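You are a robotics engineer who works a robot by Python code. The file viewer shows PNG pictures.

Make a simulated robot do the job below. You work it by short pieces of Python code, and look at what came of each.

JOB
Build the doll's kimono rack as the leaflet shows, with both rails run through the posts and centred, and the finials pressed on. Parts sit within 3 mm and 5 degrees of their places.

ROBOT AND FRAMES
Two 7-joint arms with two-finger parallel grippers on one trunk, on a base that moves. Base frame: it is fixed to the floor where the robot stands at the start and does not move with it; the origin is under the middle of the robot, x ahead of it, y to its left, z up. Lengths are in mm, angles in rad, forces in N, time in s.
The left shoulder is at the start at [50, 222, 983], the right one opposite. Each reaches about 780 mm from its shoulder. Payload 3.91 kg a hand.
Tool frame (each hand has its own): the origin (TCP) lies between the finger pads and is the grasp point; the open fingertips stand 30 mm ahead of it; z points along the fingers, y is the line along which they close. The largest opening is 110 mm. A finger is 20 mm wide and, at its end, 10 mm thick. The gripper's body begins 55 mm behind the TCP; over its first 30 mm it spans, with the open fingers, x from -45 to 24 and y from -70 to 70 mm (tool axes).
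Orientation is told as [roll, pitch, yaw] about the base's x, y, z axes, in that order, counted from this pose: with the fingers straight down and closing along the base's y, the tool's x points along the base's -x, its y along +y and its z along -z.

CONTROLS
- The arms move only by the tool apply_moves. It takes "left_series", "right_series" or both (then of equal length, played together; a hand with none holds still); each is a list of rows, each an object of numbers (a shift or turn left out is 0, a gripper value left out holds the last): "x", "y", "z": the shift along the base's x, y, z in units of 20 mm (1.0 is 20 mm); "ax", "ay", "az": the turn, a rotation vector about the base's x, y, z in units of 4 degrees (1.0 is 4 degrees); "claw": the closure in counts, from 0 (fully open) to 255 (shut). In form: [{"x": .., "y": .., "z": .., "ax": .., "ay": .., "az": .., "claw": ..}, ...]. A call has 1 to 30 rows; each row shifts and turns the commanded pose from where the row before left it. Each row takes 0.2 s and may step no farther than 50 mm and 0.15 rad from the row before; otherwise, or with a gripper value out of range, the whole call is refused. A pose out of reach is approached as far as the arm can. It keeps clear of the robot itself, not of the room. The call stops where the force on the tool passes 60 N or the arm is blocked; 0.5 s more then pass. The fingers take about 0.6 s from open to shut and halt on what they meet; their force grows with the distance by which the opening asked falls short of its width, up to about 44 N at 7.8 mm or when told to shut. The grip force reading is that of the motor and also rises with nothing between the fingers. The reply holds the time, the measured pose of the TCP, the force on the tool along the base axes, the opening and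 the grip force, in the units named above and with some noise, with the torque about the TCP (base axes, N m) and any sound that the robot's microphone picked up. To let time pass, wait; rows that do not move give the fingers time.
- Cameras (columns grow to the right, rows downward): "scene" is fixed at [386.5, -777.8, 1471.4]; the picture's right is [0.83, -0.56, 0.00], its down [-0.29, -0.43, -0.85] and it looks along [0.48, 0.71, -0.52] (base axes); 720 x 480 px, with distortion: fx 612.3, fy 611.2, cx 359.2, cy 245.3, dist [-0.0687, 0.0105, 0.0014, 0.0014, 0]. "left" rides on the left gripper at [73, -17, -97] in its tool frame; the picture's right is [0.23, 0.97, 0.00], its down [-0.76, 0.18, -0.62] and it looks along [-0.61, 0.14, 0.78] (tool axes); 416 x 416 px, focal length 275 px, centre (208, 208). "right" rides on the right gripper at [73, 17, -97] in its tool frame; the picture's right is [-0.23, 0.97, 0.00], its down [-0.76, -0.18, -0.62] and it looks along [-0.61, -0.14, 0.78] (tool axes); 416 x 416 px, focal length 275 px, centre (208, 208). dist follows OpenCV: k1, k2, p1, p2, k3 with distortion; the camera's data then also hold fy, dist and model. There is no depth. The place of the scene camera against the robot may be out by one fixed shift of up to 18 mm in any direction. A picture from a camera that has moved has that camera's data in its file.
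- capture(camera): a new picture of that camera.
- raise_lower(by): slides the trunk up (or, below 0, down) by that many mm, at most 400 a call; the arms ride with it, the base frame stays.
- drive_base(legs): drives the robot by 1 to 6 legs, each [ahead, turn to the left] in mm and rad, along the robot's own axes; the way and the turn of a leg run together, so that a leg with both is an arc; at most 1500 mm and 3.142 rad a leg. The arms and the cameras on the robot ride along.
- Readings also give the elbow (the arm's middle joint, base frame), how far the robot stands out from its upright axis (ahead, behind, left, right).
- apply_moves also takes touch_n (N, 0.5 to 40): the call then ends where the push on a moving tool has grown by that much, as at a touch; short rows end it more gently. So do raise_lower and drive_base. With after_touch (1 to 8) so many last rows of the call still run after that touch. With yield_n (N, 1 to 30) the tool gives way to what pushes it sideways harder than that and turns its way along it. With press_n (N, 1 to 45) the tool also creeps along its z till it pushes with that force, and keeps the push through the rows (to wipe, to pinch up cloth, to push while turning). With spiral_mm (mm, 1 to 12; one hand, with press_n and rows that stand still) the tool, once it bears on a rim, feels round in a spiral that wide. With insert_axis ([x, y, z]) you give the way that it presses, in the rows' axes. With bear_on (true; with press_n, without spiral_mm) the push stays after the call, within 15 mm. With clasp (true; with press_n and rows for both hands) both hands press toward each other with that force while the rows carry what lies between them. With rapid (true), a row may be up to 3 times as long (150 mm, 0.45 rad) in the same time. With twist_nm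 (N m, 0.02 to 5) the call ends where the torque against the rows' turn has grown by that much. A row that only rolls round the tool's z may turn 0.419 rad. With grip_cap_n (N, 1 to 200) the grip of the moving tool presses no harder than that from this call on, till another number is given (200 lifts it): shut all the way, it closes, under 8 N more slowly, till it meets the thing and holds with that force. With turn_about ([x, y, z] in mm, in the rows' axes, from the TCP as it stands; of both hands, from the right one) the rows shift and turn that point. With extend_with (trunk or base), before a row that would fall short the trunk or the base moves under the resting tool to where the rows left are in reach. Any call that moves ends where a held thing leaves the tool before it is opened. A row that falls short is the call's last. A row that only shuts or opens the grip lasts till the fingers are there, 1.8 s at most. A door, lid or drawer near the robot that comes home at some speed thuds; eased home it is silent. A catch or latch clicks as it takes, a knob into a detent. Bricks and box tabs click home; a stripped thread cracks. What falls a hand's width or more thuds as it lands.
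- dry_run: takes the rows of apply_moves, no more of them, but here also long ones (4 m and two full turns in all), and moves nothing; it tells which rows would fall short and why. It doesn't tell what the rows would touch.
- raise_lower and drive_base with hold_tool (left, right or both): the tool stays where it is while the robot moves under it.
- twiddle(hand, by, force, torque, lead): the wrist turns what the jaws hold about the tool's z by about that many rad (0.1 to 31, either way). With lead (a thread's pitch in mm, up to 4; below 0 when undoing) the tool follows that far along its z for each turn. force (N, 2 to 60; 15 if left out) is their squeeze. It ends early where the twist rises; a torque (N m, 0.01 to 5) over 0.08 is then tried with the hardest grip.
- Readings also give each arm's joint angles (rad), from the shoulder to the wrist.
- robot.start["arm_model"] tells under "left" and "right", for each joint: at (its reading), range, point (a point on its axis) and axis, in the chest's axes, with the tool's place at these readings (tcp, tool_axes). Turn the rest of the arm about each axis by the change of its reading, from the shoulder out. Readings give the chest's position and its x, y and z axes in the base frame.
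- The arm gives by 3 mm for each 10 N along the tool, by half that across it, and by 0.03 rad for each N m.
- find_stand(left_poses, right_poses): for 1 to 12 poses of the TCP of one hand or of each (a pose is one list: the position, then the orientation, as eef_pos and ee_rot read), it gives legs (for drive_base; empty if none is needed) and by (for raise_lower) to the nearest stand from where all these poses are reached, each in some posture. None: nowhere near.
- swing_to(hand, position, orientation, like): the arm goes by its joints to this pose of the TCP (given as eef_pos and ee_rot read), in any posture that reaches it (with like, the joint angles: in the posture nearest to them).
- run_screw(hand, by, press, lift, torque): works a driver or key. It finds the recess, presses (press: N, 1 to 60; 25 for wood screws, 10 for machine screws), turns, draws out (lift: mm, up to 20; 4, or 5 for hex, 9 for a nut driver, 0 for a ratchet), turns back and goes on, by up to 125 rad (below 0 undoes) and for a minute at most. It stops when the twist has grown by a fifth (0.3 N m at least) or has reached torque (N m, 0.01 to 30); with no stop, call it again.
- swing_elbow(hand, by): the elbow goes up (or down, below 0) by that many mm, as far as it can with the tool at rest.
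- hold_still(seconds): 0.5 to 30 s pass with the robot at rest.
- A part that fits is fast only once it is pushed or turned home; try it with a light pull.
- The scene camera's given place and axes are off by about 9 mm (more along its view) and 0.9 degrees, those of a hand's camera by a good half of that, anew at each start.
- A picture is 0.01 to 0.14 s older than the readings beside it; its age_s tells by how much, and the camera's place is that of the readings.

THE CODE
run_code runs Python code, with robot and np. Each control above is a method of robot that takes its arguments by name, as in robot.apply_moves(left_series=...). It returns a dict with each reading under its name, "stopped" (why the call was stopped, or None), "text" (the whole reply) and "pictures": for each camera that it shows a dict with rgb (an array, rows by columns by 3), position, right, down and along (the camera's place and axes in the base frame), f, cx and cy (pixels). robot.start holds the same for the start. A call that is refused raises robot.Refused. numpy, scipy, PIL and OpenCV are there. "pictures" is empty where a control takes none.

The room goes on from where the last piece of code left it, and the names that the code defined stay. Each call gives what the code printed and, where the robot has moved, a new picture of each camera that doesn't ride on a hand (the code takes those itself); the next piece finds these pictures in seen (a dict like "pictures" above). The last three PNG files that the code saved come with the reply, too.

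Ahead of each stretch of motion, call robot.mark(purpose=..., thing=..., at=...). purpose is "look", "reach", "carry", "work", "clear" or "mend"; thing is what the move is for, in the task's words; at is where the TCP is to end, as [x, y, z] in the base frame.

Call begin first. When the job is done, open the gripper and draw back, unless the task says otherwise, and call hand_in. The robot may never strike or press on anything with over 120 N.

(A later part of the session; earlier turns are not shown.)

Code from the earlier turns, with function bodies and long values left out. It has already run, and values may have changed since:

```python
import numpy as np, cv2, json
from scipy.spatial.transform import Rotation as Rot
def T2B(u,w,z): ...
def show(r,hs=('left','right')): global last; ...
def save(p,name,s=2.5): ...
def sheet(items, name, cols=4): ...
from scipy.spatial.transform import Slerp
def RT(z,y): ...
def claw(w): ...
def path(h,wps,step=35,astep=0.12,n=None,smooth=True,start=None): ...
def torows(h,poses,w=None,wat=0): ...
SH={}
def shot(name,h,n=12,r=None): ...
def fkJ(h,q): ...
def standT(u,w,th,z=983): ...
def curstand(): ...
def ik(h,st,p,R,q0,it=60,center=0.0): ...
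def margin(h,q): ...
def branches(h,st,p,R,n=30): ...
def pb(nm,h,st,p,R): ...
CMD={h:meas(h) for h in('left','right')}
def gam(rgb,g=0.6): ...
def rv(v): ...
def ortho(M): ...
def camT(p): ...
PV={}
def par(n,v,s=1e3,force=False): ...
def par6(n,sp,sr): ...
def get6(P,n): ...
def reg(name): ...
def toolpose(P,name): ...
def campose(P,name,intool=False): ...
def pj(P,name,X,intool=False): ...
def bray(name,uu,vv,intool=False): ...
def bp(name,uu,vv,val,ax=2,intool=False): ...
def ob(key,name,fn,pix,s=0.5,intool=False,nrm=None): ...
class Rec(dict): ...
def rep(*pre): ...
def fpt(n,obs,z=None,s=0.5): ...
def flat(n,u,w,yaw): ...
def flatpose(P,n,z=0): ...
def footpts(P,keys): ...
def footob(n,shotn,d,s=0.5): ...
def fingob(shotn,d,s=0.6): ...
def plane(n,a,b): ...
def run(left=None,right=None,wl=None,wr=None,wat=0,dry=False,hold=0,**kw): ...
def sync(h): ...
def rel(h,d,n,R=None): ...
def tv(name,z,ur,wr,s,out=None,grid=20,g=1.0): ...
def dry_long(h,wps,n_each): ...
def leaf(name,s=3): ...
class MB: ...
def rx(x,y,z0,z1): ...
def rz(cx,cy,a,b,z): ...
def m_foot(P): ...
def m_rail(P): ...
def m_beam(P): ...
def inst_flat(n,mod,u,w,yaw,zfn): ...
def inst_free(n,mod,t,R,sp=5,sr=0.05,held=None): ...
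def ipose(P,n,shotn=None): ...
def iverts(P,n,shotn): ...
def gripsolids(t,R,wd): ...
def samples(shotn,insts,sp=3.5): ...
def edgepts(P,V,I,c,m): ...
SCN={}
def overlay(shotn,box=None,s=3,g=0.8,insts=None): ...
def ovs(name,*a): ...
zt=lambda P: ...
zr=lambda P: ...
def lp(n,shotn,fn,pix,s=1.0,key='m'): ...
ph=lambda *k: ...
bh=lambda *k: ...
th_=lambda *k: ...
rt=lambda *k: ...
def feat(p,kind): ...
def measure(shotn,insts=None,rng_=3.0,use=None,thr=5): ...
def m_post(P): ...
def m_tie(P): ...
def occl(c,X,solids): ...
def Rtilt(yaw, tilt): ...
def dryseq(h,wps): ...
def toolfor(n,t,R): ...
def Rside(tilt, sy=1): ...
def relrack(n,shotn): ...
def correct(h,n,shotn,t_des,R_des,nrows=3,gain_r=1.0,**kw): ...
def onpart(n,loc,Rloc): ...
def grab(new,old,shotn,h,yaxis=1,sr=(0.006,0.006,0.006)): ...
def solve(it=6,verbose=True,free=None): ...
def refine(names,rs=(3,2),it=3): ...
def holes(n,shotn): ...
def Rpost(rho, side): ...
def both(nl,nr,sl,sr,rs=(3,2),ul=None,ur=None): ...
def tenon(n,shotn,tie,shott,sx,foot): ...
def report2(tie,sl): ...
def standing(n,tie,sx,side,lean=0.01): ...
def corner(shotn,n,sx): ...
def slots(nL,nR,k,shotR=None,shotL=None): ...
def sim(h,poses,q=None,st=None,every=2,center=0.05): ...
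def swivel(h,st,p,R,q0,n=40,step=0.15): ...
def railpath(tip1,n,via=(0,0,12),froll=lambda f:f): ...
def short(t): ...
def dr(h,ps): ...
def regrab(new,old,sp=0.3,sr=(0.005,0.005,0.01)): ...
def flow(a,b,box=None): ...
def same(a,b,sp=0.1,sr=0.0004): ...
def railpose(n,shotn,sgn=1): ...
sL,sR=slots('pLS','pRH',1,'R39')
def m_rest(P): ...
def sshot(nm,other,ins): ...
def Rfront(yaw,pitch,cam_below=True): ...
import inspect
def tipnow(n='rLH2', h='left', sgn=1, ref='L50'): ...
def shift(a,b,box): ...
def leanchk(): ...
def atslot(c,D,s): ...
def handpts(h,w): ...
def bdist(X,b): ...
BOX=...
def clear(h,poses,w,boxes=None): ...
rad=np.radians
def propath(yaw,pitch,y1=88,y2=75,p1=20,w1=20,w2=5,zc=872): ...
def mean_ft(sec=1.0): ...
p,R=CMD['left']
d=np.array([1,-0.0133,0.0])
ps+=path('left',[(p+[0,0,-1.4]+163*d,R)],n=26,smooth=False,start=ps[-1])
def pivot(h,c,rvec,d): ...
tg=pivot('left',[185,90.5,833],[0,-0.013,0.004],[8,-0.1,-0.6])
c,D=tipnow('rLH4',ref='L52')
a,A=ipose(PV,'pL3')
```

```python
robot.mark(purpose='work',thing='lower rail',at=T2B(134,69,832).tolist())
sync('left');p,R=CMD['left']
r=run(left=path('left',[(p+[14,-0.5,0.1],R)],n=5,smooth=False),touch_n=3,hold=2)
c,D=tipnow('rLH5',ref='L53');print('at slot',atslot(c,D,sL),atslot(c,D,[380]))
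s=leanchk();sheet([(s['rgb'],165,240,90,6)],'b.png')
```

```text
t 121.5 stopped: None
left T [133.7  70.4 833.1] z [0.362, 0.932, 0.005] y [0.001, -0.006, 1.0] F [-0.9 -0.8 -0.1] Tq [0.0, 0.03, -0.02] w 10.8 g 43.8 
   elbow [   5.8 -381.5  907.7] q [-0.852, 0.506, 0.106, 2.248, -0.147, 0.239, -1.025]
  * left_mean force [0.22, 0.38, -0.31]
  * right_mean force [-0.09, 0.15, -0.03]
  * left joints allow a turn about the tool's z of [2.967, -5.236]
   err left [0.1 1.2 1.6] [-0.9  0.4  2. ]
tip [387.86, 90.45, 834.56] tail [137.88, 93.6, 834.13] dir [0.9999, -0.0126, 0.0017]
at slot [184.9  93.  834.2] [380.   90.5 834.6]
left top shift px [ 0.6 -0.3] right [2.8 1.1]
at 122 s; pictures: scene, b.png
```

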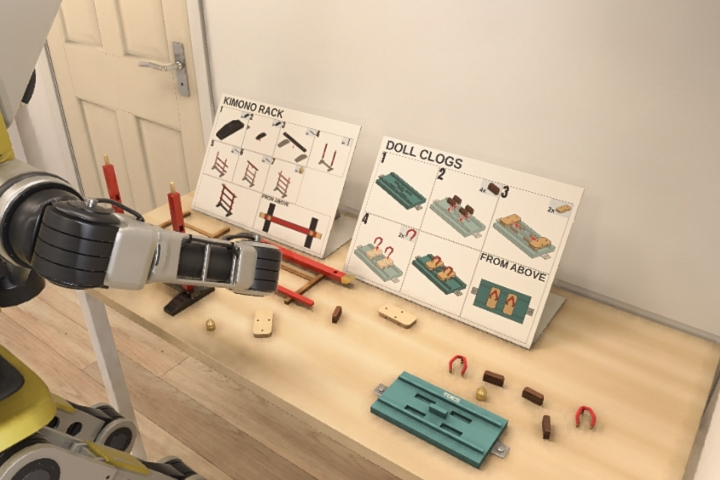

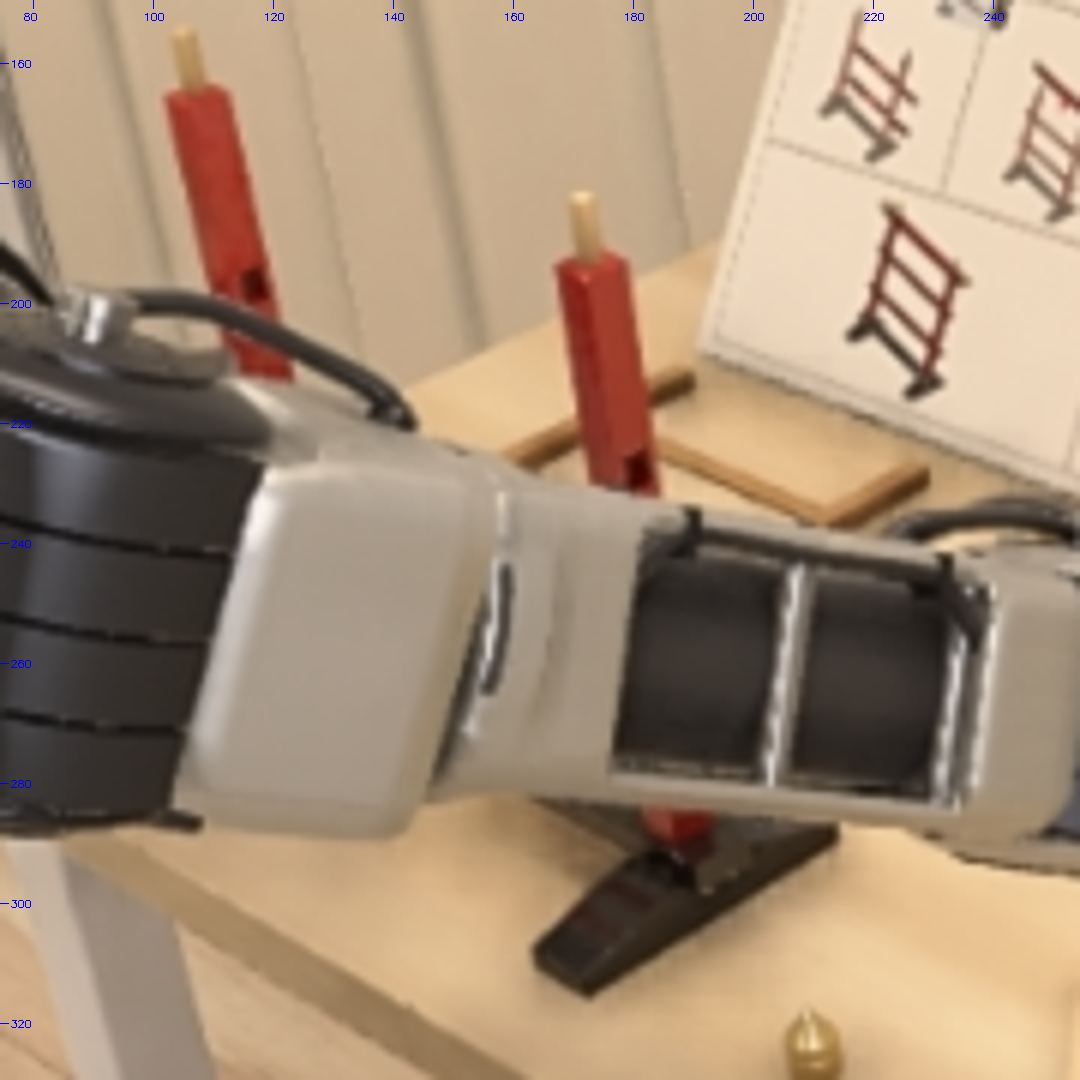

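```python
sync('left');p,R=CMD['left']
robot.mark(purpose='work',thing='lower rail',at=T2B(139,69.5,832).tolist())
ps=[(p+[0,-0.8,-1.5],R),(p+[0,-0.8,-1.5],R),(p+[-11,-0.8,-1.5],R),(p+[-23,-0.8,-1.5],R)]
r=run(left=ps,wl=23)
s=leanchk()
shot('R46','right');save(SH['R46'],'a.png',2)
```

```text
t 122.8 stopped: None
left T [109.8  66.9 831.9] z [0.364, 0.932, 0.005] y [0.001, -0.006, 1.0] F [ 1.1 -0.3  0.3] Tq [-0.05, 0.02, 0.01] w 22.8 g 0.0 
   elbow [  -6.  -381.3  918.5] q [-0.888, 0.545, 0.178, 2.218, -0.117, 0.297, -0.984]
  * left joints allow a turn about the tool's z of [2.967, -5.236]
   err left [-0.9 -2.7  0.3] [-0.  0. -2.]
left top shift px [ 0.9 -0.3] right [0.8 0. ]
at 123 s; pictures: scene, a.png
```

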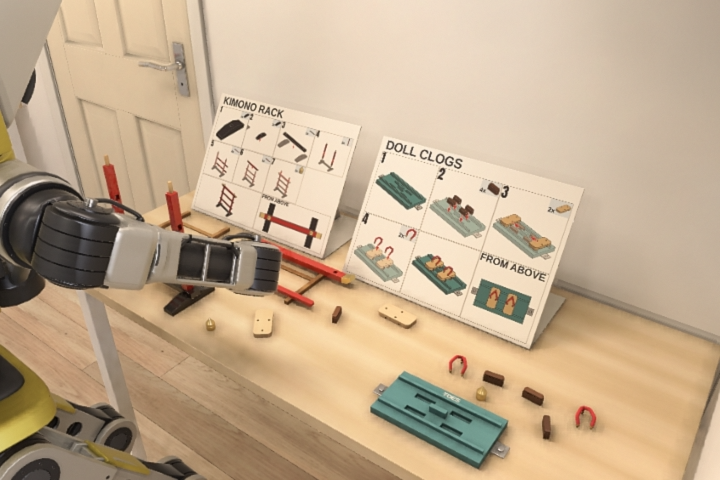

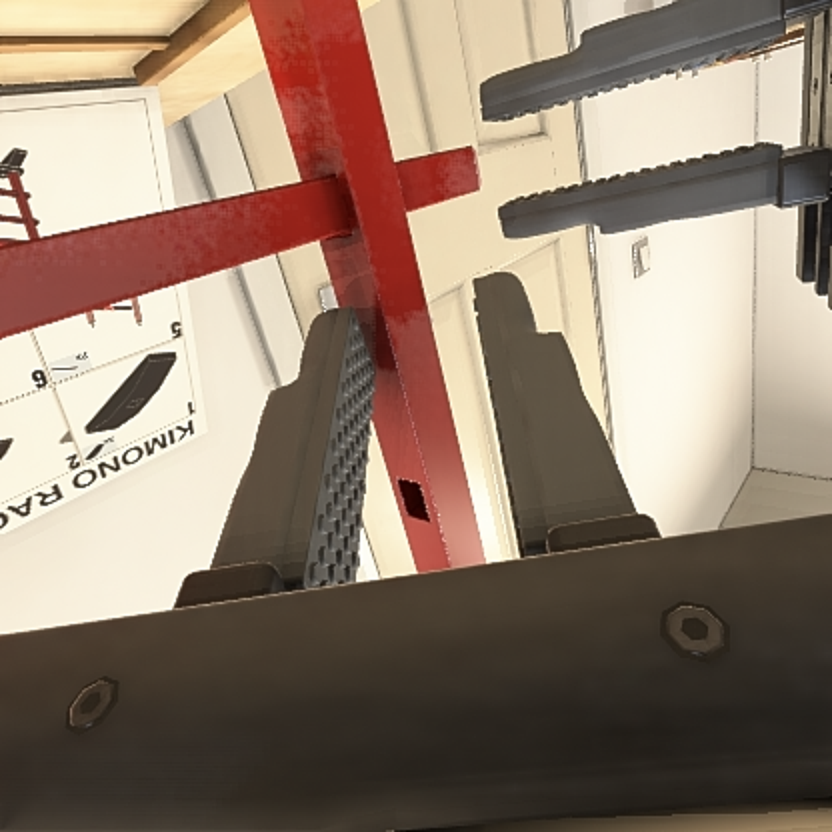

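```python
p,R=CMD['left'];print(p)
ps=[(p,R)]+path('left',[(np.array([139.,70.3,831.2]),R)],n=7)
r=run(left=ps,wl=1,touch_n=2.5)
s=leanchk()
a,A=ipose(PV,'pL4');inst_free('pL5','post',a,A,sp=(0.7,0.7,1.0),sr=(0.01,0.005,0.04))
t,Rr=ipose(PV,'rLH5','L53');inst_free('r1','rail',[284.5,89.8,831.9],Rr,sp=(4,1,0.7),sr=(0.02,0.003,0.003))
shot('R47','right');reg('R47');same('R45','R47');SCN['R47']=(['r1','pL5'],None);refine(['R47'],rs=(6,3,2))
railpose('r1','R47');print(slots('pL5','pR2',1))
ovs('a.png',('R47',(100,30,300,200),5))
```

```text
[110.7  69.6 831.6]
t 124.9 stopped: None
left T [139.   68.6 828.5] z [0.353, 0.935, 0.007] y [0.0, -0.008, 1.0] F [-0.1  1.2  0.3] Tq [0.05, 0.01, 0.02] w 0.0 g 33.9 
   elbow [  15.4 -379.6  898.5] q [-0.843, 0.48, 0.087, 2.243, -0.164, 0.236, -1.033]
  * left joints allow a turn about the tool's z of [2.793, -5.236]
   err left [ 0.  -1.7 -2.7] [ 1.9 -0.7  9. ]
left top shift px [ 0.9 -0.3] right [0.9 0. ]
tip [409.42, 88.43, 831.66] tail [159.45, 92.19, 831.87] dir [0.9999, -0.015, -0.0008] roll -0.0181
(array([185.9,  91.9, 832.2]), array([385.1,  87.5, 831.9]))
at 125 s; pictures: scene, a.png
```

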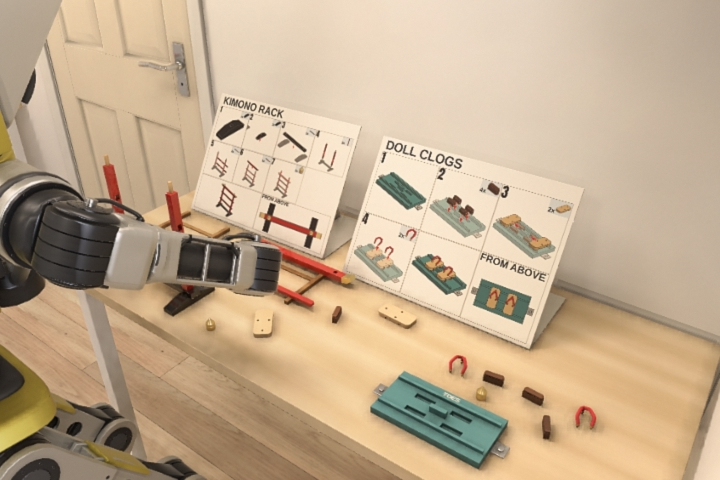

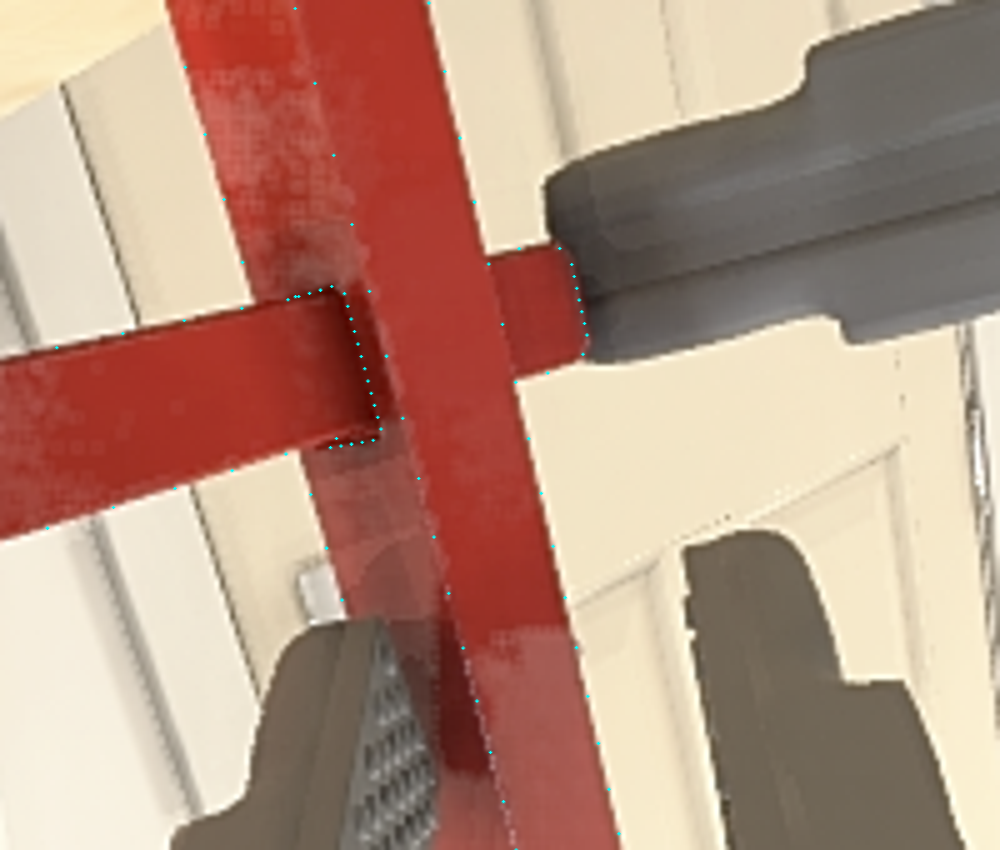

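```python
q=np.array(last['right_joint angles']);P_,Q,pts,J=fkJ('right',q);print(np.round(pts,1),P_)
print('wrist-tcp',np.linalg.norm(P_-pts[5]),'sh-el',np.linalg.norm(pts[3]-pts[1]),'el-wr',np.linalg.norm(pts[5]-pts[3]))
for q4 in(0.2,0.6,1.0,2.0,2.3,2.4,2.5):
    q[3]=q4;pts=fkJ('right',q)[2];print(q4,np.linalg.norm(pts[5]-pts[1]).round())
print(ipose(PV,'rR0'),ipose(PV,'beam0'))
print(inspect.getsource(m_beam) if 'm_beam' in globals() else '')
print({k:round(float(PV[k]),2) for k in PV if k.startswith('beam.') or k.startswith('fin')})
```

```text
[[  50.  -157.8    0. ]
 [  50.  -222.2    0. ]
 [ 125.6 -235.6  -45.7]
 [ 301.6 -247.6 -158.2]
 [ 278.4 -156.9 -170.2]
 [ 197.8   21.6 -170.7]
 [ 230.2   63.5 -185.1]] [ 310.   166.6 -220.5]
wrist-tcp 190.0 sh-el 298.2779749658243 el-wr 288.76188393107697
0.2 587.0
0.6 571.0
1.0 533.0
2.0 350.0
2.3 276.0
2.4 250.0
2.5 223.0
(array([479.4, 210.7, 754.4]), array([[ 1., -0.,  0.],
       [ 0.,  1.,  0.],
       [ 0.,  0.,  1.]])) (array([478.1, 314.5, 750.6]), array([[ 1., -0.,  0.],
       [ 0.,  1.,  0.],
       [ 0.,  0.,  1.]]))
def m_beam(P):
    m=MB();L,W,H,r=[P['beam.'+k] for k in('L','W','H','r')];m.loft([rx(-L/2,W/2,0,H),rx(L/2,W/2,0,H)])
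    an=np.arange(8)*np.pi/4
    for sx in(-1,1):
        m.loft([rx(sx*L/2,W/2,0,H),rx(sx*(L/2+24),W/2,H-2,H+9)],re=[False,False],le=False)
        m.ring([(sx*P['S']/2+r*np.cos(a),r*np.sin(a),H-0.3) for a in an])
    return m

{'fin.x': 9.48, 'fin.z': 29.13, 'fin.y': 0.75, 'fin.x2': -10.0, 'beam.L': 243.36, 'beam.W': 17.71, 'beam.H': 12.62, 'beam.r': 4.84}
at 125 s; pictures: none, as the robot has not moved
```

```python
sync('left');sync('right');p,R=CMD['left'];q,Q=CMD['right']
robot.mark(purpose='work',thing='lower rail',at=T2B(*(p+[1.4,0,0])).tolist())
r=run(left=[(p+[1.4,0,0.3],R)])
t,Rr=ipose(PV,'r1');inst_free('r1b','rail',t+[1.3,0,0],Rr,sp=(2,0.3,0.2),sr=(0.02,0.002,0.002));a,A=ipose(PV,'pL5');inst_free('pL6','post',a,A,sp=(0.3,0.3,0.2),sr=(0.005,0.005,0.02))
shot('R48','right');reg('R48');same('R47','R48');SCN['R48']=(['r1b','pL6'],None);refine(['R48'],rs=(3,2))
railpose('r1b','R48');print(slots('pL6','pR2',1))
```

```text
t 125.3 stopped: None
left T [139.6  70.  829.9] z [0.355, 0.935, 0.004] y [0.001, -0.005, 1.0] F [ 0.3 -0.1 -0.2] Tq [0.02, -0.01, 0.01] w 0.0 g 34.2 
   elbow [  14.7 -383.8  902.7] q [-0.841, 0.48, 0.084, 2.244, -0.166, 0.232, -1.035]
  * left joints allow a turn about the tool's z of [2.793, -5.236]
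   err left [-0.8  1.4  1.1] [-2.8  1.1 -2. ]
tip [410.43, 88.43, 831.53] tail [160.46, 92.2, 831.8] dir [0.9999, -0.0151, -0.0011] roll -0.0263
(array([186. ,  91.9, 832.1]), array([385.1,  87.5, 831.8]))
at 125 s; pictures: scene
```

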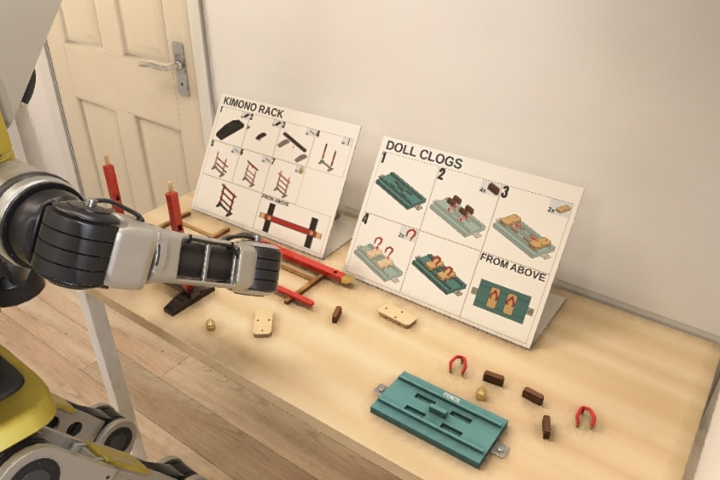

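```python
sync('left');sync('right');p,R=CMD['left'];q,Q=CMD['right']
pl_=path('left',[(p+[-9,-6,0],R),(p+[-8,-30,2],R)],n=3,smooth=False);pr_=path('right',[(q+[12,-6,2],Q),(q+[32,-24,2],Q)],n=3,smooth=False)
t=run(left=pl_,right=pr_,dry=True)
assert 'every row' in t
robot.mark(purpose='clear',thing='lower rail',at=T2B(*(pl_[-1][0]+[0,0,100])).tolist())
r=run(left=pl_,right=pr_)
r=robot.raise_lower(by=100);show(r);sync('left');sync('right');print(r['chest position'])
s=leanchk()
```

```text
dry 3 rows: every row is in reach
t 126.3 stopped: None
left T [132.4  37.9 830.6] z [0.353, 0.935, 0.004] y [0.003, -0.006, 1.0] F [-0.3 -0.1  0. ] Tq [0.01, -0.01, -0.01] w 0.0 g 33.8 
   elbow [  18.1 -409.8  926.9] q [-0.977, 0.449, 0.148, 2.278, -0.168, 0.323, -1.044]
right T [243.   37.3 873.5] z [-0.758, 0.598, -0.263] y [-0.619, -0.785, -0.0] F [-0.6 -0.3 -0.1] Tq [0.0, 0.01, 0.01] w 27.1 g 0.1 
   elbow [648.8  41.4 928.8] q [1.005, 0.234, -1.861, 2.218, -0.386, -1.169, 1.426]
  * left joints allow a turn about the tool's z of [2.793, -5.236]
  * right joints allow a turn about the tool's z of [2.269, -5.411]
   err left [ 0.8 -2.1 -1.3] [0.7 1.9 2. ]
   err right [0.8 0.5 1.4] [ 0. -0.  0.]
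t 128.1 stopped: None
left T [132.   40.  930.3] z [0.353, 0.935, 0.004] y [0.001, -0.005, 1.0] F [ 1.  -0.2 -0.1] Tq [-0.01, -0.01, 0.0] w 0.0 g 33.8 
   elbow [  13.8 -404.4 1024.1] q [-0.981, 0.466, 0.145, 2.283, -0.115, 0.316, -1.089]
right T [241.9  36.7 971.9] z [-0.758, 0.598, -0.263] y [-0.619, -0.785, -0.0] F [-0.8  0.2 -1.2] Tq [0.01, -0.0, 0.06] w 27.1 g 0.1 
   elbow [ 650.2   46.9 1025. ] q [1.007, 0.234, -1.857, 2.222, -0.379, -1.175, 1.422]
[337.3, 141.7, 1188.7]
left top shift px [ -6.  -34.1] right [-21.5  17.6]
at 128 s; pictures: scene
```

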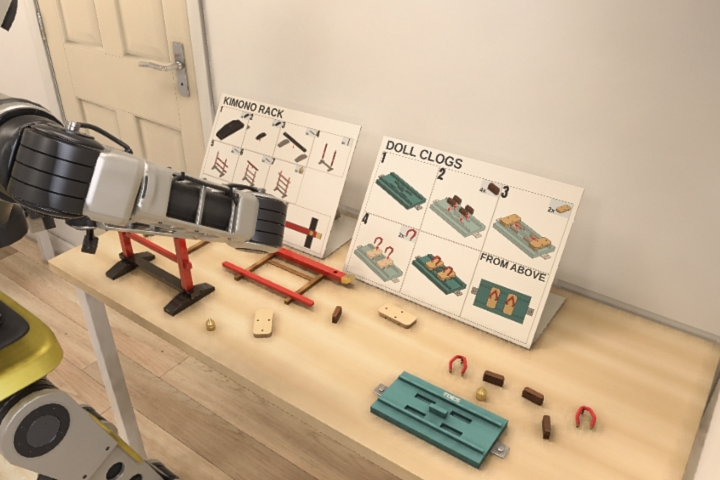

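```python
shot('R49','right');reg('R49')
sshot('S7','R49',['r1b','pL6','pR2','tieJ','BF2','AF3','rR0','beam0'])
ovs('a.png',('S7',(90,220,370,345),5))
BOX['rail1']=((160,84,825),(411,97,839));BOX['tooth']=((640,195,740),(682,235,764));BOX['beam']=((330,303,750),(628,326,774));BOX['sole']=((525,70,740),(605,155,752))
def pickpose(phi,sy,lead=30,low=746.5):
    t,Rr=ipose(PV,'rR0');ex=Rr[:,0]*np.sign(Rr[0,0]);ey=np.cross([0,0,1],ex);ph=rad(phi)
    z=-np.sin(ph)*ex+np.array([0,0,-np.cos(ph)]);R=RT(z,sy*ey)
    xl=-np.cos(ph)*ex+np.array([0,0,np.sin(ph)])   # toward the leading (upper) corner
    tail=t+125*ex;c=tail-lead*ex;c[2]=low+20*np.sin(ph)
    return c-10*xl-30*z,R
def feedpose(p,R,tip):
    t,Rr=ipose(PV,'rR0');ex=Rr[:,0]*np.sign(Rr[0,0]);Q=rv([0,0,-0.015])@rv([np.pi/2,0,0])@rv([0,0,-np.arctan2(ex[1],ex[0])]);t0=t-125*ex
    return np.array(tip)+Q@(p-t0),Q@R
for phi,sy in((20,-1),(30,-1),(20,1),(30,1),(40,1)):
    p,R=pickpose(phi,sy);f0=feedpose(p,R,[400,87.5,912]);f1=feedpose(p,R,[165,91,912])
    print('=====',phi,sy,p.round(1),f0[0].round(),f1[0].round());clear('right',[(p,R)],30)
    q,Q=CMD['right'];mid=(p+[0,0,150],rv([np.pi/2,0,0])@R)
    t=dryseq('right',[(np.array([400,5,960.]),Rfront(rad(75),rad(15)),3),(np.array([520,60,930.]),Rfront(rad(88),rad(35)),3),(p-50*R[:,2],R,4),(p,R,1),(p+[0,0,40],R,1),(f0[0],f0[1],6),(f1[0],f1[1],6)])
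```

```text
===== 20 -1 [594.  211.9 778.1] [639.  60. 912.] [404.  64. 912.]
fing-table 5.5@1  fing-sole 26.3@1
[3, 6, 10, 11, 12, 18, 24] right hand would fall short: row 15, 22 (row 15: joint 5 at its end (1 is at the shoulder); short by 5.0 mm and 0.035 rad; another posture of the arm reaches the last pose; with extend_with the robot looks for a place from which the rows are in reach)
===== 30 -1 [598.  211.9 777.5] [643.  61. 912.] [408.  64. 912.]
fing-table 5.5@1  fing-sole 25.6@1
[3, 6, 10, 11, 12, 18, 24] right hand would fall short: row 24 (row 24: the arm would meet the robot's body; short by 35.0 mm and 0.0 rad; another posture of the arm reaches the last pose; with extend_with the robot looks for a place from which the rows are in reach)
===== 20 1 [594.  211.9 778.1] [639.  60. 912.] [404.  64. 912.]
fing-table 5.5@1  fing-sole 26.3@1
[3, 6, 10, 11, 12, 18, 24] right hand would fall short: row 8, 9, 10, 11, 12, 13, 14, 22, 23, 24 (row 8: joint 3, 7 at its end (1 is at the shoulder); short by 24.0 mm and 0.401 rad; the last pose is in reach with the trunk moved by -100.0 mm; with extend_with the robot looks for a place from which the rows are in reach)
===== 30 1 [598.  211.9 777.5] [643.  61. 912.] [408.  64. 912.]
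fing-table 5.5@1  fing-sole 25.6@1
[3, 6, 10, 11, 12, 18, 24] right hand would fall short: row 9, 10, 11, 12, 13, 14, 23, 24 (row 9: joint 3, 7 at its end (1 is at the shoulder); short by 52.0 mm and 0.785 rad; the last pose is in reach with the trunk moved by -50.0 mm; with extend_with the robot looks for a place from which the rows are in reach)
===== 40 1 [601.3 211.9 775.9] [647.  62. 912.] [412.  66. 912.]
fing-table 5.5@1  fing-tooth 26.2@1  fing-sole 24.7@1  body-tooth 25.1@1
[3, 6, 10, 11, 12, 18, 24] right hand would fall short: row 9, 10, 11, 12, 13, 14 (row 9: joint 3, 7 at its end (1 is at the shoulder); short by 31.0 mm and 0.436 rad; another posture of the arm reaches the last pose; with extend_with the robot looks for a place from which the rows are in reach)
at 128 s; pictures: scene, a.png
```

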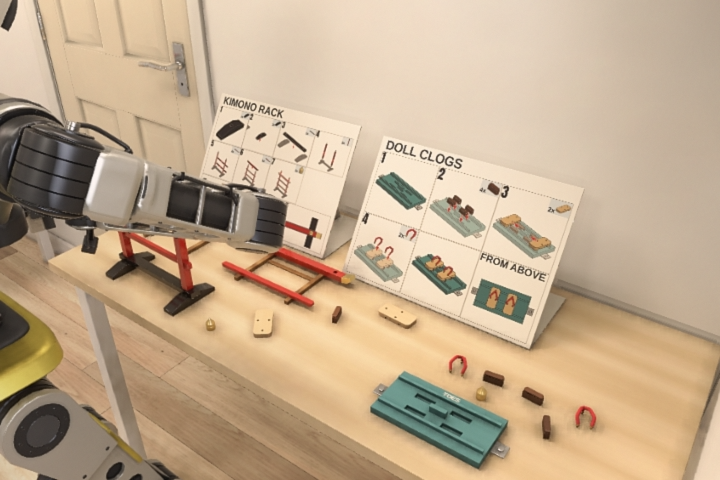

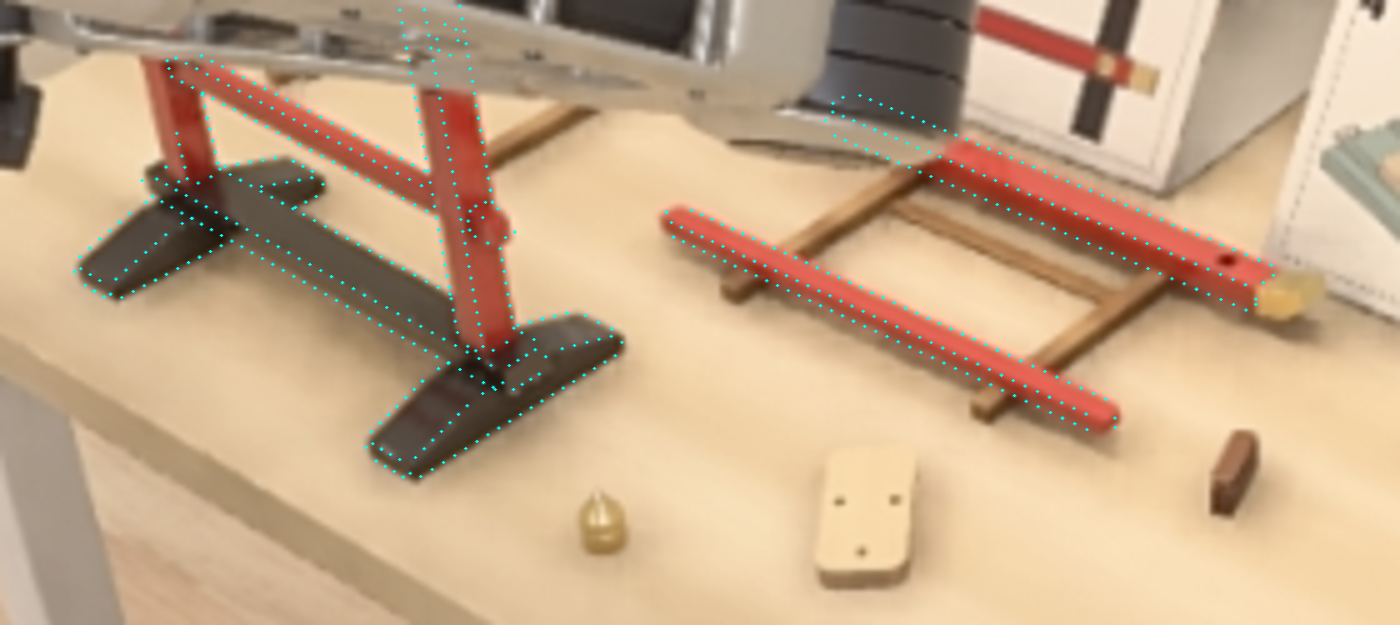

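```python
for phi,sy in((35,-1),(40,-1),(45,-1)):
    p,R=pickpose(phi,sy,lead=27,low=745.5);f0=feedpose(p,R,[400,87.5,912]);f1=feedpose(p,R,[181,91,912])
    print('=====',phi,sy,p.round(1),f0[0].round(),f1[0].round());clear('right',[(p,R)],30)
    t=dryseq('right',[(np.array([400,5,960.]),Rfront(rad(75),rad(15)),2),(np.array([520,60,930.]),Rfront(rad(88),rad(35)),2),(p-50*R[:,2],R,3),(p,R,1),(p+[0,0,40],R,1),(f0[0],f0[1],10),(f1[0],f1[1],8)])
    pb('f1','right',curstand(),*f1);pb('pick','right',curstand(),p,R)
```

```text
===== 35 -1 [602.8 211.9 775.8] [648.  62. 912.] [429.  66. 912.]
fing-table 4.5@1  fing-tooth 26.2@1  fing-sole 24.8@1
[2, 4, 7, 8, 9, 19, 27] every row is in reach
f1
    ('N', '+', -1) 0.32 [-0.59, 0.27, -0.41, 2.19, -1.41, 0.12, -0.18] [ 669. -346.  938.]
    ('N', '-', -1) 0.32 [0.16, 0.84, -1.33, 2.19, -1.41, -0.75, 0.25] [ 807. -165.  979.]
pick
    ('N', '+', -1) 0.85 [1.1, 0.82, -1.72, 1.23, -0.99, 0.86, 1.58] [ 805.  -11. 1088.]
    ('N', '+', 1) 0.15 [1.39, -0.25, 2.26, 1.24, 1.8, 1.38, 0.4] [ 540.   85. 1125.]
    ('N', '-', -1) 0.99 [0.86, 0.81, -1.31, 1.24, 1.87, -1.01, -1.48] [ 803.  -34. 1051.]
===== 40 -1 [604.3 212.  774.9] [650.  63. 912.] [431.  67. 912.]
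fing-table 4.5@1  fing-tooth 23.2@1  fing-sole 24.4@1  cam-table 28.4@1
[2, 4, 7, 8, 9, 19, 27] every row is in reach
f1
    ('F', '+', 1) 0.05 [2.92, 2.41, 2.31, 2.18, 1.54, 0.32, -2.82] [ 785. -242.  960.]
    ('N', '+', -1) 0.33 [-0.53, 0.36, -0.42, 2.18, -1.38, 0.16, -0.12] [ 694. -330.  937.]
    ('N', '-', -1) 0.33 [0.11, 0.87, -1.24, 2.18, -1.48, -0.6, 0.34] [ 814. -173.  985.]
pick
    ('N', '+', -1) 1.04 [0.93, 0.82, -1.46, 1.17, -1.03, 0.96, 1.5] [ 804.  -27. 1061.]
    ('N', '+', 1) 0.19 [1.34, -0.22, 2.22, 1.17, 1.86, 1.48, 0.4] [ 552.   83. 1111.]
    ('N', '-', -1) 0.89 [0.83, 0.8, -1.26, 1.17, 1.97, -1.03, -1.59] [ 801.  -37. 1044.]
===== 45 -1 [605.7 212.  773.8] [651.  64. 912.] [432.  68. 912.]
fing-table 4.5@1  fing-tooth 20.1@1  fing-sole 24.1@1  cam-table 16.5@1  cam-tooth 27.8@1
[2, 4, 7, 8, 9, 19, 27] every row is in reach
f1
    ('F', '+', 1) 0.08 [2.89, 2.41, 2.4, 2.17, 1.25, 0.18, -2.5] [ 786. -247.  962.]
    ('F', '-', 1) 0.03 [2.94, 2.37, 2.33, 2.17, -1.79, -0.23, 0.57] [ 794. -234.  967.]
    ('N', '+', -1) 0.34 [-0.51, 0.38, -0.37, 2.17, -1.39, 0.27, -0.06] [ 701. -322.  936.]
    ('N', '-', -1) 0.34 [0.03, 0.88, -1.09, 2.17, -1.62, -0.43, 0.49] [ 816. -188.  986.]
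pick
    ('N', '+', -1) 0.98 [0.99, 0.81, -1.59, 1.1, -0.79, 0.96, 1.33] [ 801.  -20. 1067.]
    ('N', '+', 1) 0.23 [1.29, -0.17, 2.19, 1.1, 1.91, 1.56, 0.4] [ 566.   81. 1097.]
    ('N', '-', -1) 0.84 [0.76, 0.78, -1.16, 1.1, 2.02, -1.09, -1.69] [ 795.  -42. 1031.]
    ('N', '-', 1) 0.2 [1.24, -0.21, 2.07, 1.1, -1.12, -1.63, -2.71] [ 557.   75. 1083.]
at 128 s; pictures: scene
```

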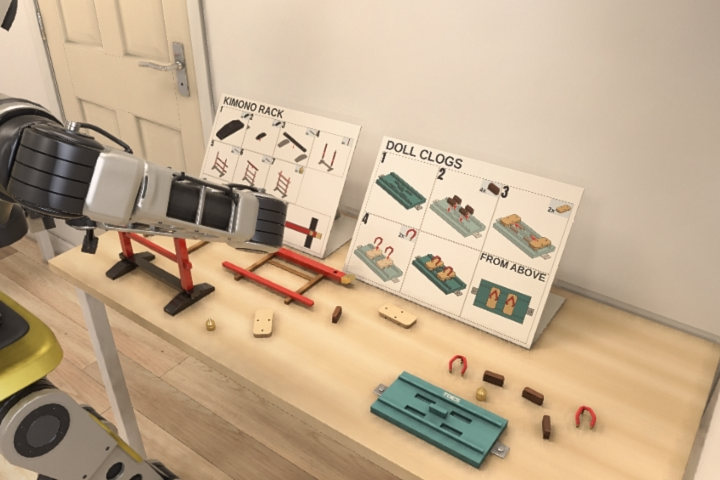

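```python
def hh(pl,pr,wl,wr):
    A=np.vstack(list(handpts('left',wl).values()))[::3];B=np.vstack(list(handpts('right',wr).values()))[::3]
    from scipy.spatial import cKDTree
    N=max(len(pl),len(pr));out=[]
    for i in range(N):
        a=pl[min(i,len(pl)-1)];b=pr[min(i,len(pr)-1)]
        out.append(cKDTree(a[0]+A@a[1].T).query(b[0]+B@b[1].T)[0].min())
    print('hand-hand',np.round(out).astype(int).tolist())
pP,RP=pickpose(35,-1,lead=27,low=745.5)
pr_=path('right',[(np.array([320,2,968.]),Rfront(rad(60),rad(15))),(np.array([420,-5,955.]),Rfront(rad(70),rad(22))),(np.array([520,60,915.]),Rfront(rad(84),rad(38))),(np.array([615,190,845.]),RP),(pP-40*RP[:,2],RP)],step=36,astep=0.12)
RfL=Rfront(rad(-52),rad(10));pfL=np.array([377.5,88.5,955])-RfL@[-10,13,30];print(pfL)
p,R=CMD['left'];sl=Slerp([0,1],Rot.from_matrix([R,RfL]))
pl_=path('left',[(np.array([190,20,935.]),sl(0.25).as_matrix()),(np.array([270,15,945.]),sl(0.62).as_matrix()),(pfL+[-38,-16,0],RfL),(pfL+[-16,-4,0],RfL)],step=30,astep=0.125)
pl_=[CMD['left']]*(len(pr_)+2-len(pl_))+pl_
print(len(pr_),len(pl_));clear('right',pr_,30);clear('left',pl_+[(pfL,RfL)],27);hh(pl_,pr_,27,30)
t=run(left=pl_+[(pfL,RfL)],right=pr_,dry=True)
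sim('left',pl_[3:],every=3)
```

```text
[360.9  59.  950.4]
16 18
fing-tooth 27.2@16
fing-postL 22.3@6  fing-postR 0.0@19
hand-hand [75, 107, 134, 162, 181, 197, 201, 209, 221, 231, 242, 258, 279, 290, 297, 296, 278, 264]
dry 19 rows: right hand would fall short: row 5 (row 5: joint 4 at its end (1 is at the shoulder); short by 13.0 mm and 0.017 rad; another posture of the arm reaches the last pose; with extend_with the robot looks for a place from which the rows are in reach)
1 [141.  37. 931.] [-1.0, 0.48, 0.13, 2.31, -0.1, 0.28, -1.06] 0.0 elbow [  13. -406. 1029.]
4 [194.  20. 935.] [-1.02, 0.55, -0.01, 2.44, 0.01, 0.09, -0.91] 0.0 elbow [  -5. -402. 1040.]
7 [243.  17. 942.] [-0.9, 0.62, -0.18, 2.5, 0.19, -0.09, -0.79] 6.0 elbow [ -18. -375. 1021.]
8 [259.  16. 944.] [-0.84, 0.62, -0.24, 2.5, 0.29, -0.14, -0.78] 10.2 elbow [ -18. -366. 1012.]
9 [274.  17. 945.] [-0.78, 0.62, -0.28, 2.5, 0.4, -0.19, -0.77] 11.1 elbow [ -16. -355. 1001.]
10 [284.  23. 946.] [-0.71, 0.62, -0.31, 2.5, 0.5, -0.25, -0.73] 7.6 elbow [ -16. -342.  991.]
13 [316.  39. 950.] [-0.51, 0.61, -0.39, 2.45, 0.74, -0.37, -0.54] 0.0 elbow [ -12. -301.  963.]
15 [345.  55. 950.] [-0.4, 0.49, -0.46, 2.4, 0.73, -0.46, -0.5] 0.0 elbow [  21. -284.  936.]
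at 128 s; pictures: scene
```

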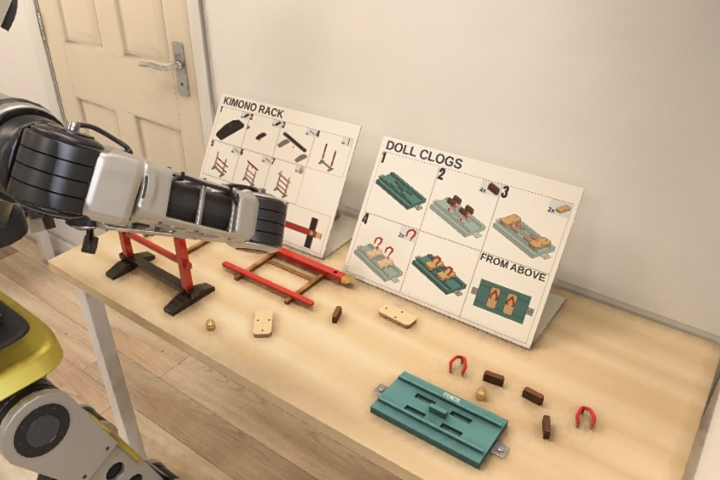

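```python
pr_=path('right',[(np.array([320,6,945.]),Rfront(rad(61),rad(15))),(np.array([420,-2,920.]),Rfront(rad(72),rad(20))),(np.array([520,60,895.]),Rfront(rad(85),rad(36))),(np.array([615,190,845.]),RP),(pP-40*RP[:,2],RP)],step=36,astep=0.12)
RfL=Rfront(rad(-52),rad(7));pfL=np.array([377.5,88.5,950])-RfL@[-10,13,30];print(pfL)
p,R=CMD['left'];sl=Slerp([0,1],Rot.from_matrix([R,RfL]))
pl_=path('left',[(np.array([190,26,922.]),sl(0.22).as_matrix()),(np.array([270,30,922.]),sl(0.6).as_matrix()),(pfL+[-38,-12,-6],RfL),(pfL+[-16,-3,0],RfL)],step=30,astep=0.125)
pl_=[CMD['left']]*(len(pr_)-len(pl_))+pl_
print(len(pr_),len(pl_));clear('right',pr_,30);clear('left',pl_+[(pfL,RfL)],27);hh(pl_,pr_,27,30)
t=run(left=pl_+[(pfL,RfL)],right=pr_,dry=True)
sim('left',pl_,every=3)
BOX['rail2']=((160,84,905),(411,97,919));clear('left',[(pfL,RfL)],27);del BOX['rail2']
```

```text
[361.1  59.2 943.7]
16 16
body-postR 29.6@2  fing-tooth 27.2@16
fing-postL 19.1@4  fing-postR 0.0@17
hand-hand [73, 98, 109, 122, 134, 147, 154, 164, 178, 192, 208, 228, 250, 264, 266, 262]
dry 17 rows: every row is in reach
1 [132.  40. 930.] [-0.98, 0.46, 0.15, 2.28, -0.11, 0.32, -1.09] 0.0 elbow [  16. -406. 1025.]
4 [182.  28. 923.] [-0.98, 0.52, -0.0, 2.36, -0.04, 0.17, -0.97] 0.0 elbow [   5. -400. 1029.]
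7 [232.  28. 922.] [-0.87, 0.6, -0.18, 2.41, 0.1, -0.01, -0.8] 0.0 elbow [ -13. -373. 1014.]
10 [276.  32. 924.] [-0.7, 0.65, -0.34, 2.41, 0.29, -0.13, -0.63] 0.0 elbow [ -23. -335.  992.]
13 [306.  42. 933.] [-0.5, 0.71, -0.46, 2.39, 0.54, -0.18, -0.43] 0.0 elbow [ -35. -290.  977.]
16 [345.  56. 944.] [-0.33, 0.61, -0.57, 2.34, 0.64, -0.27, -0.35] 0.0 elbow [  -9. -262.  947.]
fing-postR 0.0@1  fing-rail2 11.1@1  body-rail2 9.1@1
at 128 s; pictures: scene
```

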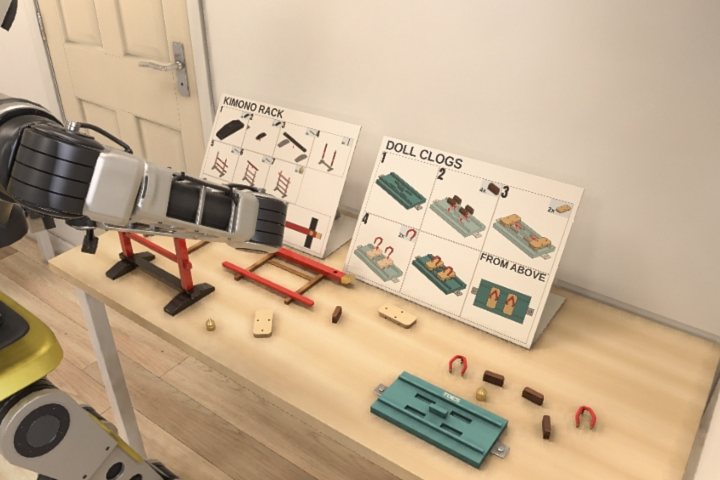

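```python
pfL=np.array([377.5,88.5,955])-RfL@[-10,13,30]
pl_=path('left',[(np.array([190,24,922.]),sl(0.22).as_matrix()),(np.array([270,30,924.]),sl(0.6).as_matrix()),(pfL+[-38,-12,-8],RfL),(pfL+[-16,-3,0],RfL)],step=30,astep=0.125)
pl_=[CMD['left']]*(len(pr_)-len(pl_))+pl_
t=run(left=pl_+[(pfL,RfL)],right=pr_,dry=True);assert 'every row' in t
robot.mark(purpose='reach',thing='upper rail',at=T2B(*pP).tolist())
r=run(left=pl_,right=pr_,wl=27,wr=30)
a,A=ipose(PV,'pR2');inst_free('pR3','post',a,A,sp=(1.5,1.5,0.3),sr=(0.004,0.004,0.03))
both('L54','R50',['pR3'],['rR0','beam0'],rs=None)
ovs('a.png',('L54',None,2.5));ovs('b.png',('R50',None,2.5))
```

```text
dry 17 rows: every row is in reach
t 131.7 stopped: None
left T [347.5  54.2 949.8] z [0.782, 0.612, -0.116] y [-0.616, 0.788, -0.001] F [ 0.1 -0.3 -0.8] Tq [0.03, 0.01, 0.0] w 26.8 g 0.2 
   elbow [  -9.7 -262.9  948.6] q [-0.326, 0.606, -0.578, 2.349, 0.611, -0.276, -0.325]
right T [626.3 212.5 809.6] z [-0.578, -0.012, -0.816] y [0.012, -1.0, 0.007] F [0. 0. 1.] Tq [0.03, 0.01, 0.01] w 29.6 g 0.0 
   elbow [ 817.   -11.5 1124.1] q [1.281, 0.888, -1.911, 1.286, -0.829, 0.866, 1.511]
  * left joints allow a turn about the tool's z of [4.712, -2.269]
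  * right joints allow a turn about the tool's z of [1.745, -4.538]
   err left [ 2.4 -2.   1.1] [ 3.1 -5.7  0.6]
   err right [0.6 0.3 1. ] [-6.6  6.1  1.7]
at 132 s; pictures: scene, a.png, b.png
```

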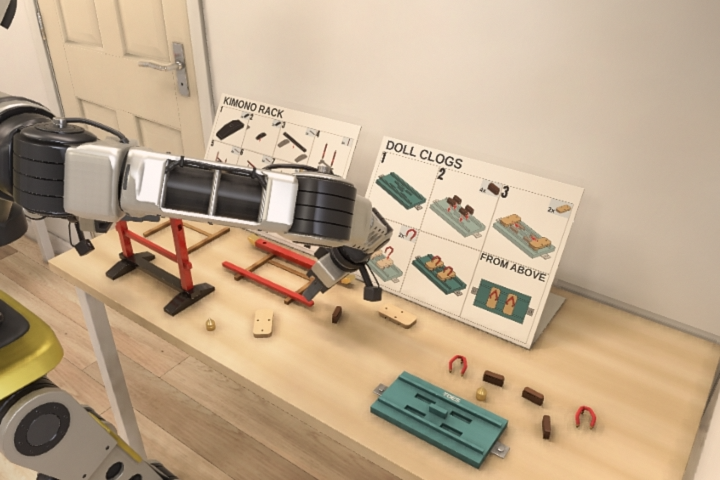

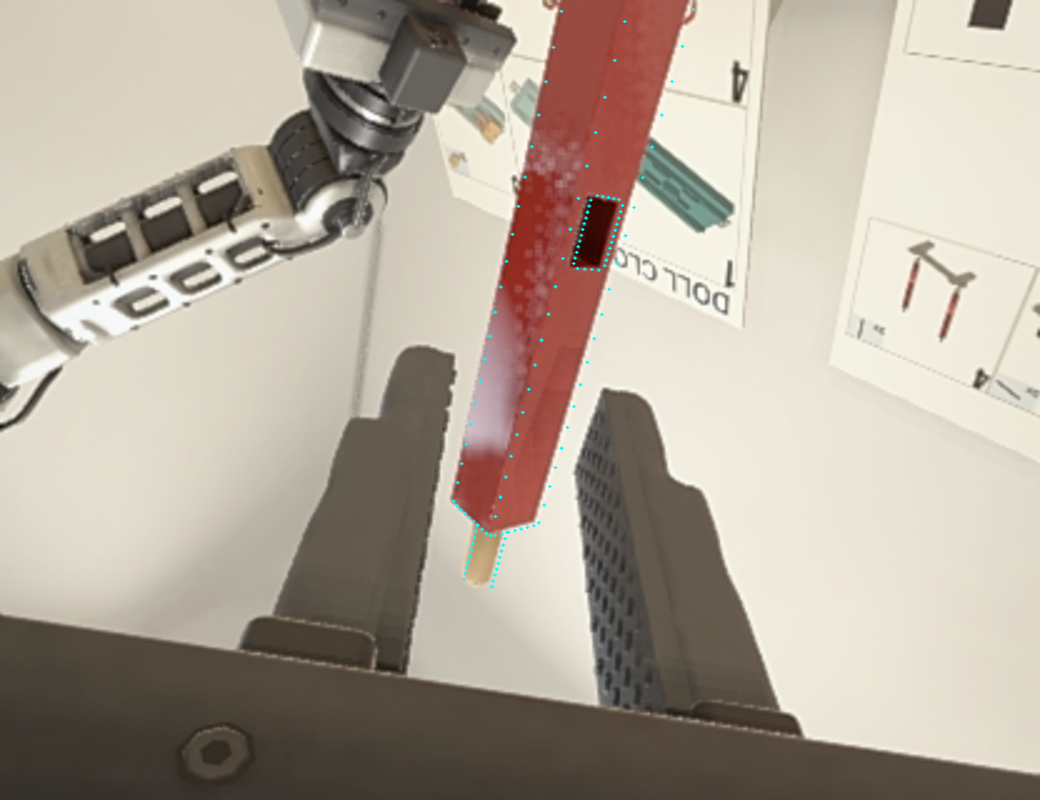

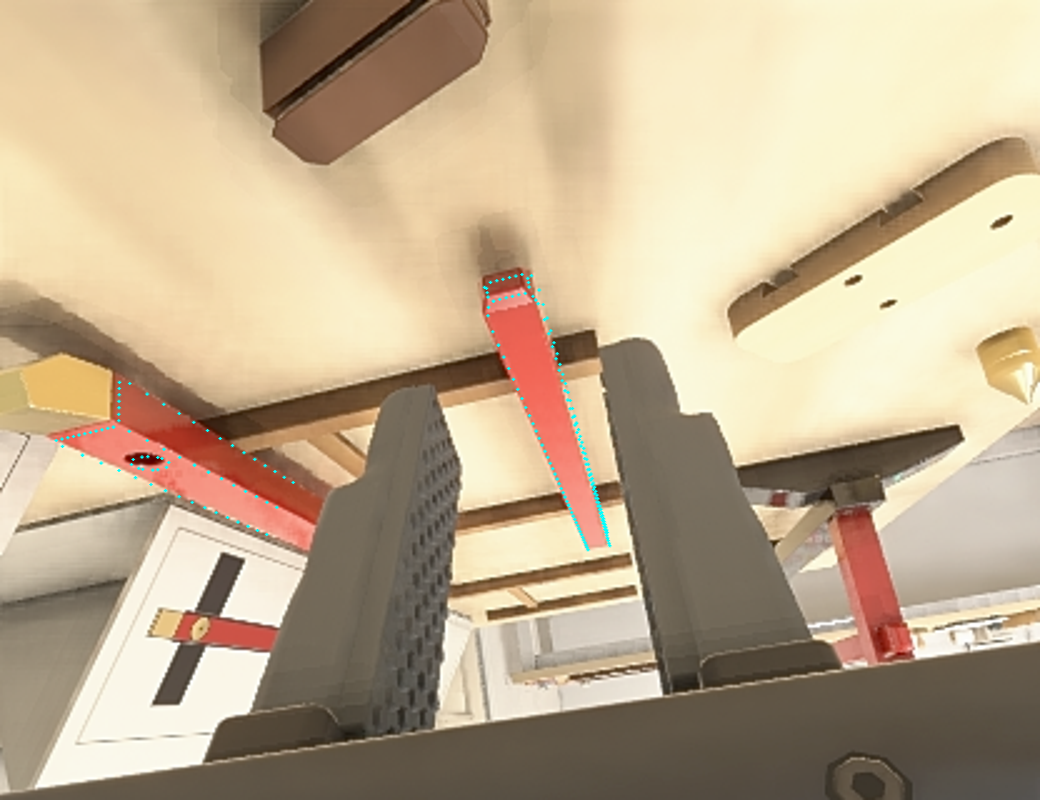

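```python
SCN['R50']=(['rR0','beam0','pR3','r1b','tieJ','AF3'],['rR0','beam0','pR3'])
refine(['L54','R50'],rs=(5,3,2))
rep('rR0','beam0','pR3','dL54','dR50')
print(slots('pL6','pR3',1),slots('pL6','pR3',2));railpose('rR0','R50')
ovs('a.png',('L54',(160,0,300,250),4));ovs('b.png',('R50',(0,90,400,280),3))
pP,RP=pickpose(35,-1,lead=27,low=745.5);print(pP,RP[:,2])
```

```text
rR0.u=479.41(0.13)  rR0.w=210.76(0.11)  rR0.yaw=0.0104(0.0006)
beam0.u=478.24(0.15)  beam0.w=314.68(0.14)  beam0.yaw=0.0108(0.0007)
pR3.rx=-0.0004(0.0022)  pR3.ry=-0.0007(0.0024)  pR3.rz=0.0071(0.0078)  pR3.x=1.76(0.68)  pR3.y=0.63(0.38)  pR3.z=0.12(0.26)
dL54.rx=-0.0000(0.0009)  dL54.ry=0.0002(0.0009)  dL54.rz=0.0000(0.0009)  dL54.x=-0.21(0.46)  dL54.y=-0.02(0.37)  dL54.z=-0.32(0.29)
dR50.rx=0.0010(0.0008)  dR50.ry=0.0006(0.0008)  dR50.rz=0.0004(0.0007)  dR50.x=-0.90(0.25)  dR50.y=-0.70(0.19)  dR50.z=0.86(0.18)
(array([186. ,  91.9, 832.1]), array([386.8,  88.2, 832. ])) (array([185.5,  91.9, 912.3]), array([387. ,  88.3, 912.2]))
tip [604.41, 212.06, 754.39] tail [354.42, 209.46, 754.39] dir [0.9999, 0.0104, 0.0] roll 0.9999
[602.8 212.  775.8] [-0.6 -0.  -0.8]
at 132 s; pictures: a.png, b.png
```

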